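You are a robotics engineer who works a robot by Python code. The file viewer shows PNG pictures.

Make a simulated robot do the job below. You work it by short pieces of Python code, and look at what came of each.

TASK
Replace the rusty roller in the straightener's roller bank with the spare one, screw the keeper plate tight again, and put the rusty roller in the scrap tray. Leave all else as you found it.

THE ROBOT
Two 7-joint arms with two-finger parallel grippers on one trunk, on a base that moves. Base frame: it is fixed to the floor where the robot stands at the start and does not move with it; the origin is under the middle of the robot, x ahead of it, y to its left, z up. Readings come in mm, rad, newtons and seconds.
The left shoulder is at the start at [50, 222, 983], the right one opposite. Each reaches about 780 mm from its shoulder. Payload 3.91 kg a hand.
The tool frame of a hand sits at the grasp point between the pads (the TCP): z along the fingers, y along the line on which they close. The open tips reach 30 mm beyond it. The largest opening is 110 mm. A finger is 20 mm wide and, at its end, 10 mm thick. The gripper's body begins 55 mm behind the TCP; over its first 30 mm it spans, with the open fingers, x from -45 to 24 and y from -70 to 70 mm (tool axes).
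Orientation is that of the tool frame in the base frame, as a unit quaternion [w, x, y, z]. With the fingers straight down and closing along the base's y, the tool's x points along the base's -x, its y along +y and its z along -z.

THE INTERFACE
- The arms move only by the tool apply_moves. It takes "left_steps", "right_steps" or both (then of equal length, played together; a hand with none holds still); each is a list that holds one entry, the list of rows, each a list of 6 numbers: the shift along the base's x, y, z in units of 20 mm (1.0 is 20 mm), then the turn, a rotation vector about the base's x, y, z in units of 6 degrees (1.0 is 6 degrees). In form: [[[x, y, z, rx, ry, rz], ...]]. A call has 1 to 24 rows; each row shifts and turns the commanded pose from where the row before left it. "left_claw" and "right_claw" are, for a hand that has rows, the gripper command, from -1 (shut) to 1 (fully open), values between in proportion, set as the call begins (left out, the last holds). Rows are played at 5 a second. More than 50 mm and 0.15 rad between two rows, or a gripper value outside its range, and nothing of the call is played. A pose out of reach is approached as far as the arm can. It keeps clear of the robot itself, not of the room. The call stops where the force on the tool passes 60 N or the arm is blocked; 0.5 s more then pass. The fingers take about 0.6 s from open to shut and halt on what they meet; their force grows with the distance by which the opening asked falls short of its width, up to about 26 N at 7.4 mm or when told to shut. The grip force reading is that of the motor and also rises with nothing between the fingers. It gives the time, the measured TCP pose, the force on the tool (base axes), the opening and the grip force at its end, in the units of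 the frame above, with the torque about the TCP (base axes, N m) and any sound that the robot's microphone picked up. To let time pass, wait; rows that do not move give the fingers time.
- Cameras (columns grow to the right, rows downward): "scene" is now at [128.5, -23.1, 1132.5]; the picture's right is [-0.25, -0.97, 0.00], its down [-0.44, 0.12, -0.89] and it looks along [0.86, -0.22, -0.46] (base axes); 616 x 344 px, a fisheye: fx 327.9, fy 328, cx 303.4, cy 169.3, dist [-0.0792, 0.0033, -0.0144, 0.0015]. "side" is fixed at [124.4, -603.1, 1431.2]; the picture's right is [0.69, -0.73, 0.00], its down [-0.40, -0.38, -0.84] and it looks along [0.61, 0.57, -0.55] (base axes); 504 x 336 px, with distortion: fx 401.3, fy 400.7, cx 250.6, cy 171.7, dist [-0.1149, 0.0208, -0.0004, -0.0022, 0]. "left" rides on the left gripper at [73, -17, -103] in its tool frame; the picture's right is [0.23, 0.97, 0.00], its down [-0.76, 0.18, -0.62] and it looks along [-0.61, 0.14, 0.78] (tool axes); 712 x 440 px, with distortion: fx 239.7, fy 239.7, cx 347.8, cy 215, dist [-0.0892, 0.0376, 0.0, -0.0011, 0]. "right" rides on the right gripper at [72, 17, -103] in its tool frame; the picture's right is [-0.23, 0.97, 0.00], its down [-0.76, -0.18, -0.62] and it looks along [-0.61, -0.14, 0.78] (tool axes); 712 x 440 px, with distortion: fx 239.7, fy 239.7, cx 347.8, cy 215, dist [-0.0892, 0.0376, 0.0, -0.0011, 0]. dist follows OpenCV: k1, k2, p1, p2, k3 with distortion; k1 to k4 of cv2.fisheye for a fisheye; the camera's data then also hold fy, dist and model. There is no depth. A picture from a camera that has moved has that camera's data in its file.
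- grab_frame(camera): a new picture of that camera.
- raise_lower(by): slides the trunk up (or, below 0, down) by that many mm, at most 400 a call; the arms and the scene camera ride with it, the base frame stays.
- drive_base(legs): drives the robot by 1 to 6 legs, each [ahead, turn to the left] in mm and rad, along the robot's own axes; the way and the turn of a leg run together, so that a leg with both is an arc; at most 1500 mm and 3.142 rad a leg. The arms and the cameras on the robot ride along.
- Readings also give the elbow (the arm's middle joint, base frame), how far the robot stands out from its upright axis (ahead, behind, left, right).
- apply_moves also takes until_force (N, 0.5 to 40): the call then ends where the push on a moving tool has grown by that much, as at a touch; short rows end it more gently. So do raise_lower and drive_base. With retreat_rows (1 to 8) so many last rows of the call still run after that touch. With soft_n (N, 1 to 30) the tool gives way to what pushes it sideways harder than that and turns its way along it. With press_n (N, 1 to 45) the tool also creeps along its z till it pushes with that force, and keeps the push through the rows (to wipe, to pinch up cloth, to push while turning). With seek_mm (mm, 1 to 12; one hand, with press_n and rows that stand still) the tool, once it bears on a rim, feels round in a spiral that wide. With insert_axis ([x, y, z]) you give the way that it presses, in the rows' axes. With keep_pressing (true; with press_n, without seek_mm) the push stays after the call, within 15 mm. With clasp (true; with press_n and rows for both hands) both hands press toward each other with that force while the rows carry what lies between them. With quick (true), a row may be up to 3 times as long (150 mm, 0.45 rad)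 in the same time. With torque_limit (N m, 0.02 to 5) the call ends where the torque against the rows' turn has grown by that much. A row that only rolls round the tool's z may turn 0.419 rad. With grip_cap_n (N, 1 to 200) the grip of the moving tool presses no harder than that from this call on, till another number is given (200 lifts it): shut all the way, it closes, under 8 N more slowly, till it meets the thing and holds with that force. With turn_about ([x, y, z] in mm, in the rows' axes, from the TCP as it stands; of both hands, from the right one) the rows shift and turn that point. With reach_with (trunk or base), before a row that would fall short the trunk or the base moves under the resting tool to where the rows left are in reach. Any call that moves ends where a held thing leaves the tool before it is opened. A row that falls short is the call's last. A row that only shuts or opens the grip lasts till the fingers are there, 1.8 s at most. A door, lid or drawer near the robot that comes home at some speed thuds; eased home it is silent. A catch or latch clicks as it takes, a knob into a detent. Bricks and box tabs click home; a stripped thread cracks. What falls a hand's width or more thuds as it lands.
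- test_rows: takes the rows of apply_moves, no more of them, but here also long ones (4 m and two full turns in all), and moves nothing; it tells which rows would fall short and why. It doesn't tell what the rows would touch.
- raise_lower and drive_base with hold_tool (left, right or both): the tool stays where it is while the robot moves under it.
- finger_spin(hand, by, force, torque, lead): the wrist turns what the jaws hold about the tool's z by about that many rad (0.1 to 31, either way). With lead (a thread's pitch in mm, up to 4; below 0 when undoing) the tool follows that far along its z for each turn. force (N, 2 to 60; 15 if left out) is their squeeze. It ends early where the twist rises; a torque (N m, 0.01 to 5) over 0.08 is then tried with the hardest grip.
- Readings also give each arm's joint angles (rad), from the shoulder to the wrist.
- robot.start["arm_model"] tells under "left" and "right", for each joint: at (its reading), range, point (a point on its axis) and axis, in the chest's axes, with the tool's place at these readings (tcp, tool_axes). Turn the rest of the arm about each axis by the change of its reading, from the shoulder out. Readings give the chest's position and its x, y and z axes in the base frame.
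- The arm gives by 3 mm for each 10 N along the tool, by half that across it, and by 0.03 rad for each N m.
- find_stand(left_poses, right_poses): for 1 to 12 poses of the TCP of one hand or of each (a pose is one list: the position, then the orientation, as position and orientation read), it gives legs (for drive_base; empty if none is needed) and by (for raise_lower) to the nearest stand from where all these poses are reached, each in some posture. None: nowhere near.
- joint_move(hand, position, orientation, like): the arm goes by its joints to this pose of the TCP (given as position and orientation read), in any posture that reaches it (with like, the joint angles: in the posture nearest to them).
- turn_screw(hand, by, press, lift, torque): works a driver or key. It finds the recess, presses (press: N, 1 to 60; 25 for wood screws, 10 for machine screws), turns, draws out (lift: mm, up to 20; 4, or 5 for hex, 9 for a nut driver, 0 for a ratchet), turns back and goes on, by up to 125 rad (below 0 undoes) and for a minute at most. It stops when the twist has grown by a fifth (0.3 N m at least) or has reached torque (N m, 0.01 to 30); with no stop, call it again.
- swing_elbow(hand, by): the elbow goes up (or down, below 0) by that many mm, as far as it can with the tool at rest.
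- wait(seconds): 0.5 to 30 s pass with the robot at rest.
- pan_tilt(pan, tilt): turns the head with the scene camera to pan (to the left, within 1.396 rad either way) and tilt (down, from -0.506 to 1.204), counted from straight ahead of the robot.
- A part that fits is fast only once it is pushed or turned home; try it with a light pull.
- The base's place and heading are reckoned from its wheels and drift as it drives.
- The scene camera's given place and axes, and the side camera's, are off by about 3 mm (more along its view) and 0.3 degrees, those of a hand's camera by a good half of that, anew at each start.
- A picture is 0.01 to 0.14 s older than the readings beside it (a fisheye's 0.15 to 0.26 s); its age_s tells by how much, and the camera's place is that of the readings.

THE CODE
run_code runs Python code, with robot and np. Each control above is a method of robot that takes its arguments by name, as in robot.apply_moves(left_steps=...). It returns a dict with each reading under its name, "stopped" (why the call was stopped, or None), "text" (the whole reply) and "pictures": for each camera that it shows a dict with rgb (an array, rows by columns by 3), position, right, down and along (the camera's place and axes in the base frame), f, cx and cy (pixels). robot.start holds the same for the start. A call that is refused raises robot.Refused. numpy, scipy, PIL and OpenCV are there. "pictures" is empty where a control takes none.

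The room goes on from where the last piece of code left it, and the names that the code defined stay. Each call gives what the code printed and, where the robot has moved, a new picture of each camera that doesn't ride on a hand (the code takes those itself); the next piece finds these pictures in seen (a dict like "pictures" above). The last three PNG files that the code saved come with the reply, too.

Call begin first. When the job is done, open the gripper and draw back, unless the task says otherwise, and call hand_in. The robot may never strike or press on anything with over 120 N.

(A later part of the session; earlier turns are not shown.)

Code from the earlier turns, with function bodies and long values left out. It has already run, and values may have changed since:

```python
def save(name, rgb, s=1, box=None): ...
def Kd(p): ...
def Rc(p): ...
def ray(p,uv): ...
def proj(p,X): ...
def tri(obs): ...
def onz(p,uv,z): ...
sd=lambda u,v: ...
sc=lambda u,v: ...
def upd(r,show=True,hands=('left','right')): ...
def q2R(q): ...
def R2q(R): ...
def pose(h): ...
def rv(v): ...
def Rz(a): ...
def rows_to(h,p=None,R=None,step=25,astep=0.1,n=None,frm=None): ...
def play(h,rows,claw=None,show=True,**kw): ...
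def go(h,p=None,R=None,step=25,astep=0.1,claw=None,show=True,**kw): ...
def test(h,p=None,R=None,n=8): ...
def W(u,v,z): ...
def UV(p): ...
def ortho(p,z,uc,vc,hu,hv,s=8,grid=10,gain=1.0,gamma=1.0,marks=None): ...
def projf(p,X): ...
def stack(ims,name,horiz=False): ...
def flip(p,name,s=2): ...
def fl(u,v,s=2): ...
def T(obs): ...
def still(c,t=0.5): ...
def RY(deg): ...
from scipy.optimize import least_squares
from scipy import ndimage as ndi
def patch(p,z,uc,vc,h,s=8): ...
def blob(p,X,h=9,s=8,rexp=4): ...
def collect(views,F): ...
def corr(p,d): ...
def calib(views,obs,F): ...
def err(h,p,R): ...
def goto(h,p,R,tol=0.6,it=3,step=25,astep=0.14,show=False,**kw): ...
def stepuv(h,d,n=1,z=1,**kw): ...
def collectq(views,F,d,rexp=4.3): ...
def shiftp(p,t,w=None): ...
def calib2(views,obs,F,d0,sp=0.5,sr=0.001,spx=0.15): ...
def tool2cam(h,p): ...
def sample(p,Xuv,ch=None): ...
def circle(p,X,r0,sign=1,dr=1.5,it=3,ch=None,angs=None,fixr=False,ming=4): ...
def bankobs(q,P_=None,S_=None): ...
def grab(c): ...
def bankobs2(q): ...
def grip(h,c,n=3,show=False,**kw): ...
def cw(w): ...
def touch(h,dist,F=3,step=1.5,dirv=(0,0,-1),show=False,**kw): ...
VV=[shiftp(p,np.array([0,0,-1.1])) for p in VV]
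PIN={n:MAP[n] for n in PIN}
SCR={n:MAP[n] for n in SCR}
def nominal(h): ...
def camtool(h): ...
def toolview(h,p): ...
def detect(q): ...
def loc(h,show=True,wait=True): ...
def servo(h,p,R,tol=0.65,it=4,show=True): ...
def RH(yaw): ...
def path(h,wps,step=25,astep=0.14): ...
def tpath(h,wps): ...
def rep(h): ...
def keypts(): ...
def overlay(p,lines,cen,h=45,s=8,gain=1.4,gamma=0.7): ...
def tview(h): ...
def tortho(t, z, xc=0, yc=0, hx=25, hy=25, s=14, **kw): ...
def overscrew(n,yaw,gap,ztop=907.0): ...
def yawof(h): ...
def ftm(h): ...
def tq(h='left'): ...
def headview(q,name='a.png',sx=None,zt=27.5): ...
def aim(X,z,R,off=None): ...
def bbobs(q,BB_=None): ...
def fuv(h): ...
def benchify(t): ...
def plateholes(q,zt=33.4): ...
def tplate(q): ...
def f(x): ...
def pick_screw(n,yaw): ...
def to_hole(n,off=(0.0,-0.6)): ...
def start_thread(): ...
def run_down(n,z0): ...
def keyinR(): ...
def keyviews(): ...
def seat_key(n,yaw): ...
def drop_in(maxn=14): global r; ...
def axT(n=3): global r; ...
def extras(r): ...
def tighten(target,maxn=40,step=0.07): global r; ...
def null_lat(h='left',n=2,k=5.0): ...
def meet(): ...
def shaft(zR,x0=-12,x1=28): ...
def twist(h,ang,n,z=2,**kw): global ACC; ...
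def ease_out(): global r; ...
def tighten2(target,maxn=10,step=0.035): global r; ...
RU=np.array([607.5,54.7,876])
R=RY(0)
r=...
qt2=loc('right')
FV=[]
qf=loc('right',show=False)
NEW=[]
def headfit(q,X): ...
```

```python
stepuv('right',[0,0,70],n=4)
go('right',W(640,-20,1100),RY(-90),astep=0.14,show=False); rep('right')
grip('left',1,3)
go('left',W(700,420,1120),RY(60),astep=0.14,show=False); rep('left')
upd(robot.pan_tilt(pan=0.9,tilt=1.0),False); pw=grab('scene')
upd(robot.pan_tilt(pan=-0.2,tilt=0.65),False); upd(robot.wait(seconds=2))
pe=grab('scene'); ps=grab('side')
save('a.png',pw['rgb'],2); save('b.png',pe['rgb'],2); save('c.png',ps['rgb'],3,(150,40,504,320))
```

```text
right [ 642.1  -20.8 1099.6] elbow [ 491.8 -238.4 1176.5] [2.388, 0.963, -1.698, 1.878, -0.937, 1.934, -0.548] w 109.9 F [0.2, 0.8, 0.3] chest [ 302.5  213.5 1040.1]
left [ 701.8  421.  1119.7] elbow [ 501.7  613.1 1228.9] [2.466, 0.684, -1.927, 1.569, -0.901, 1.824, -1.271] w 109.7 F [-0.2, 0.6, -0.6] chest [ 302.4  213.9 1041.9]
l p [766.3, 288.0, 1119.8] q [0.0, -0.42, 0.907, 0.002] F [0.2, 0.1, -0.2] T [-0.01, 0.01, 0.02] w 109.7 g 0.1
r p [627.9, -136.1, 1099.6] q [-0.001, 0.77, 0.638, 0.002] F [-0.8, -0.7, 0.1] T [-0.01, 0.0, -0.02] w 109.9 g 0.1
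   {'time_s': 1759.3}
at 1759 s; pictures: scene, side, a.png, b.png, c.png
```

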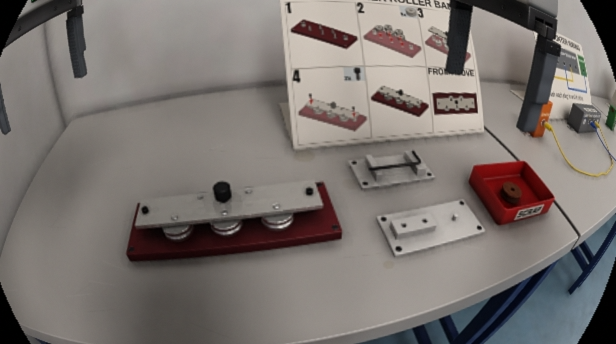

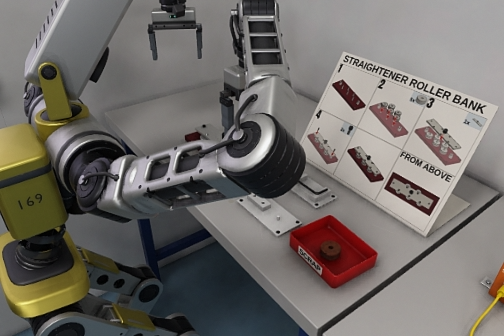

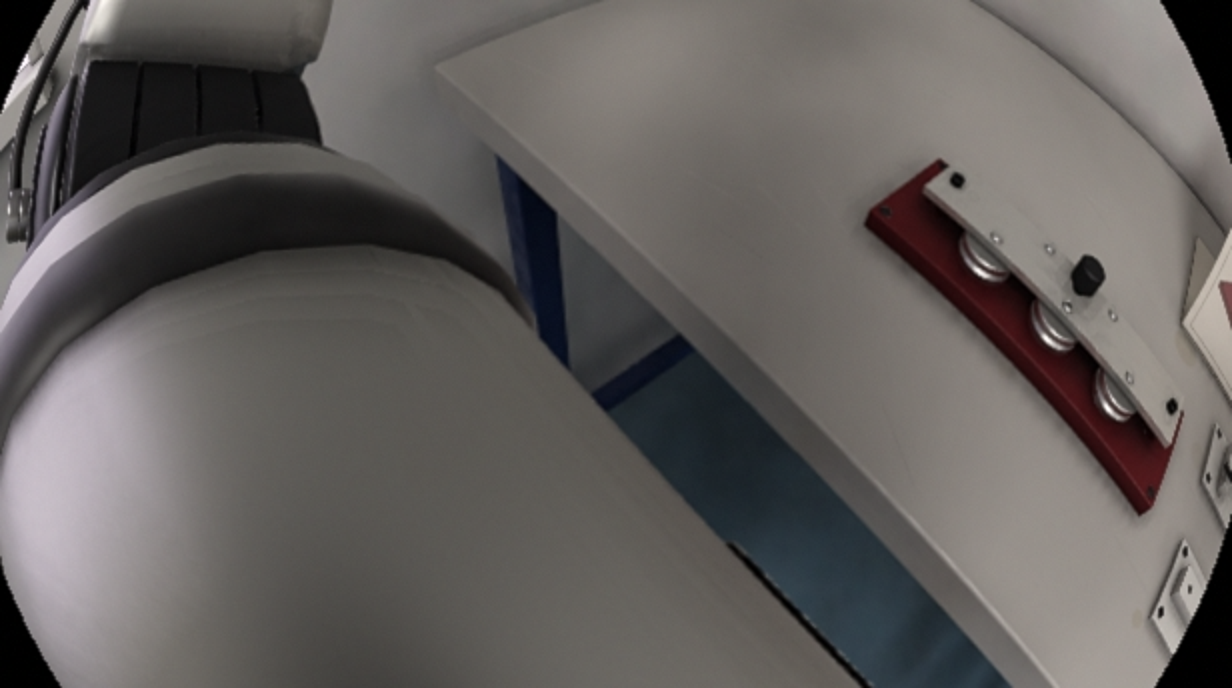

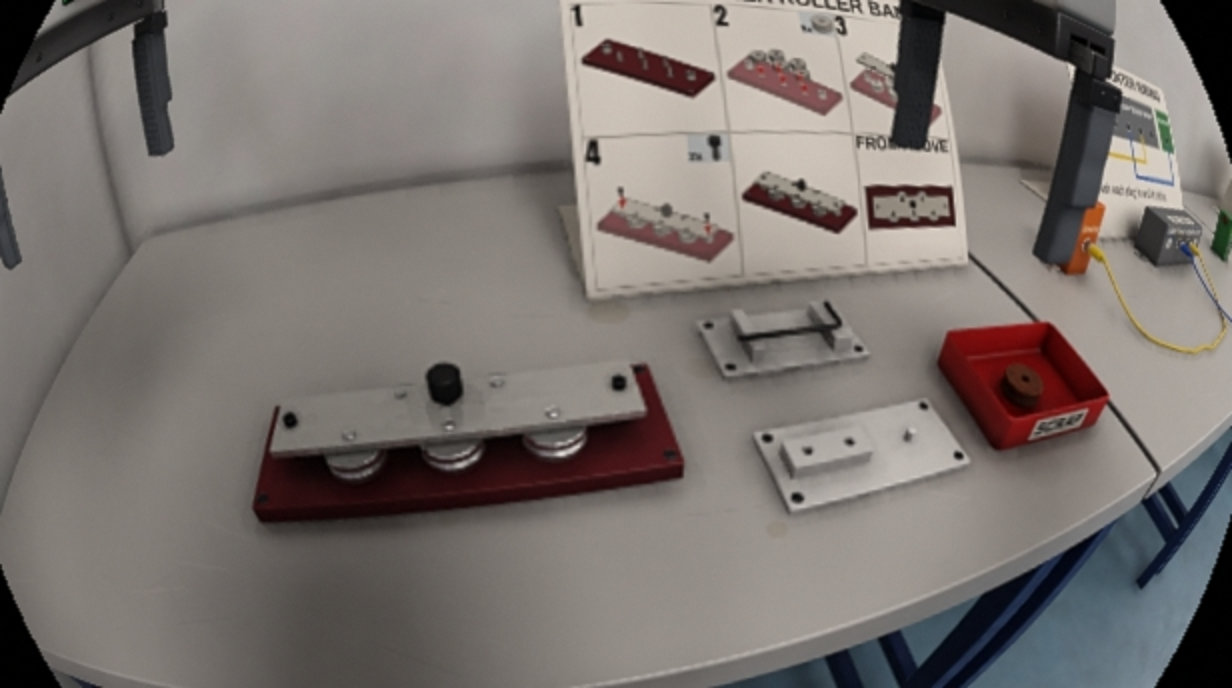

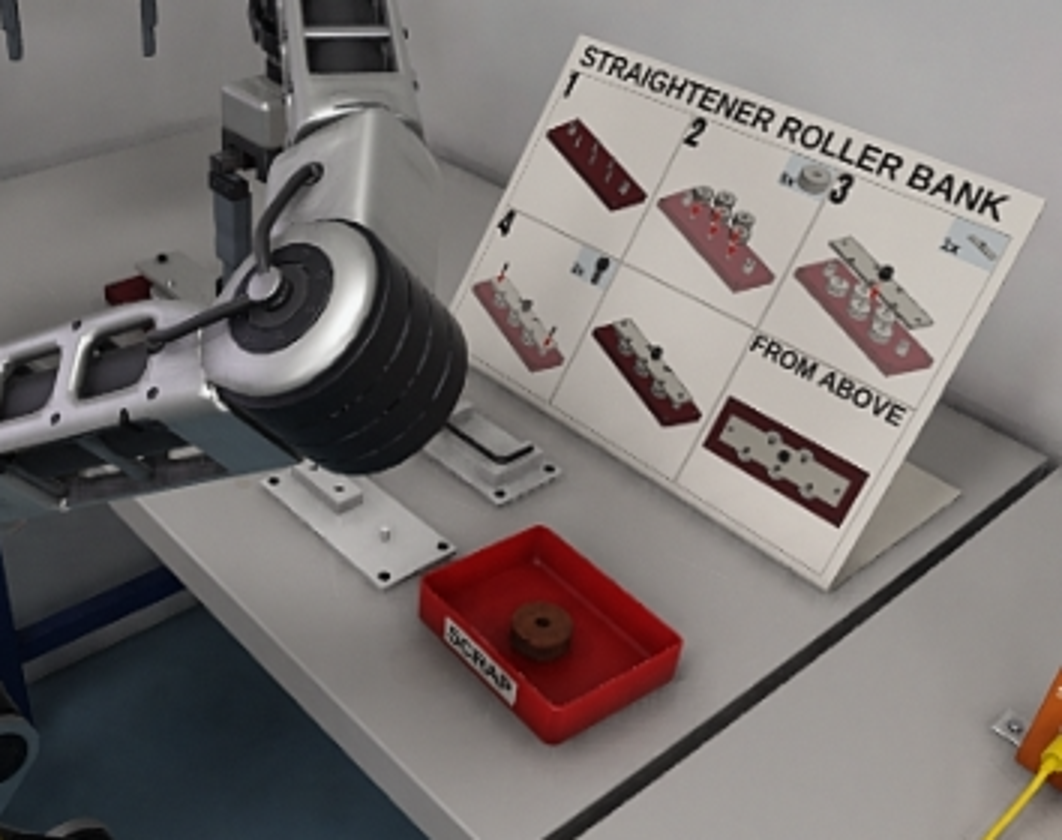

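Request:
hand_in()

```text
Handed in.
```

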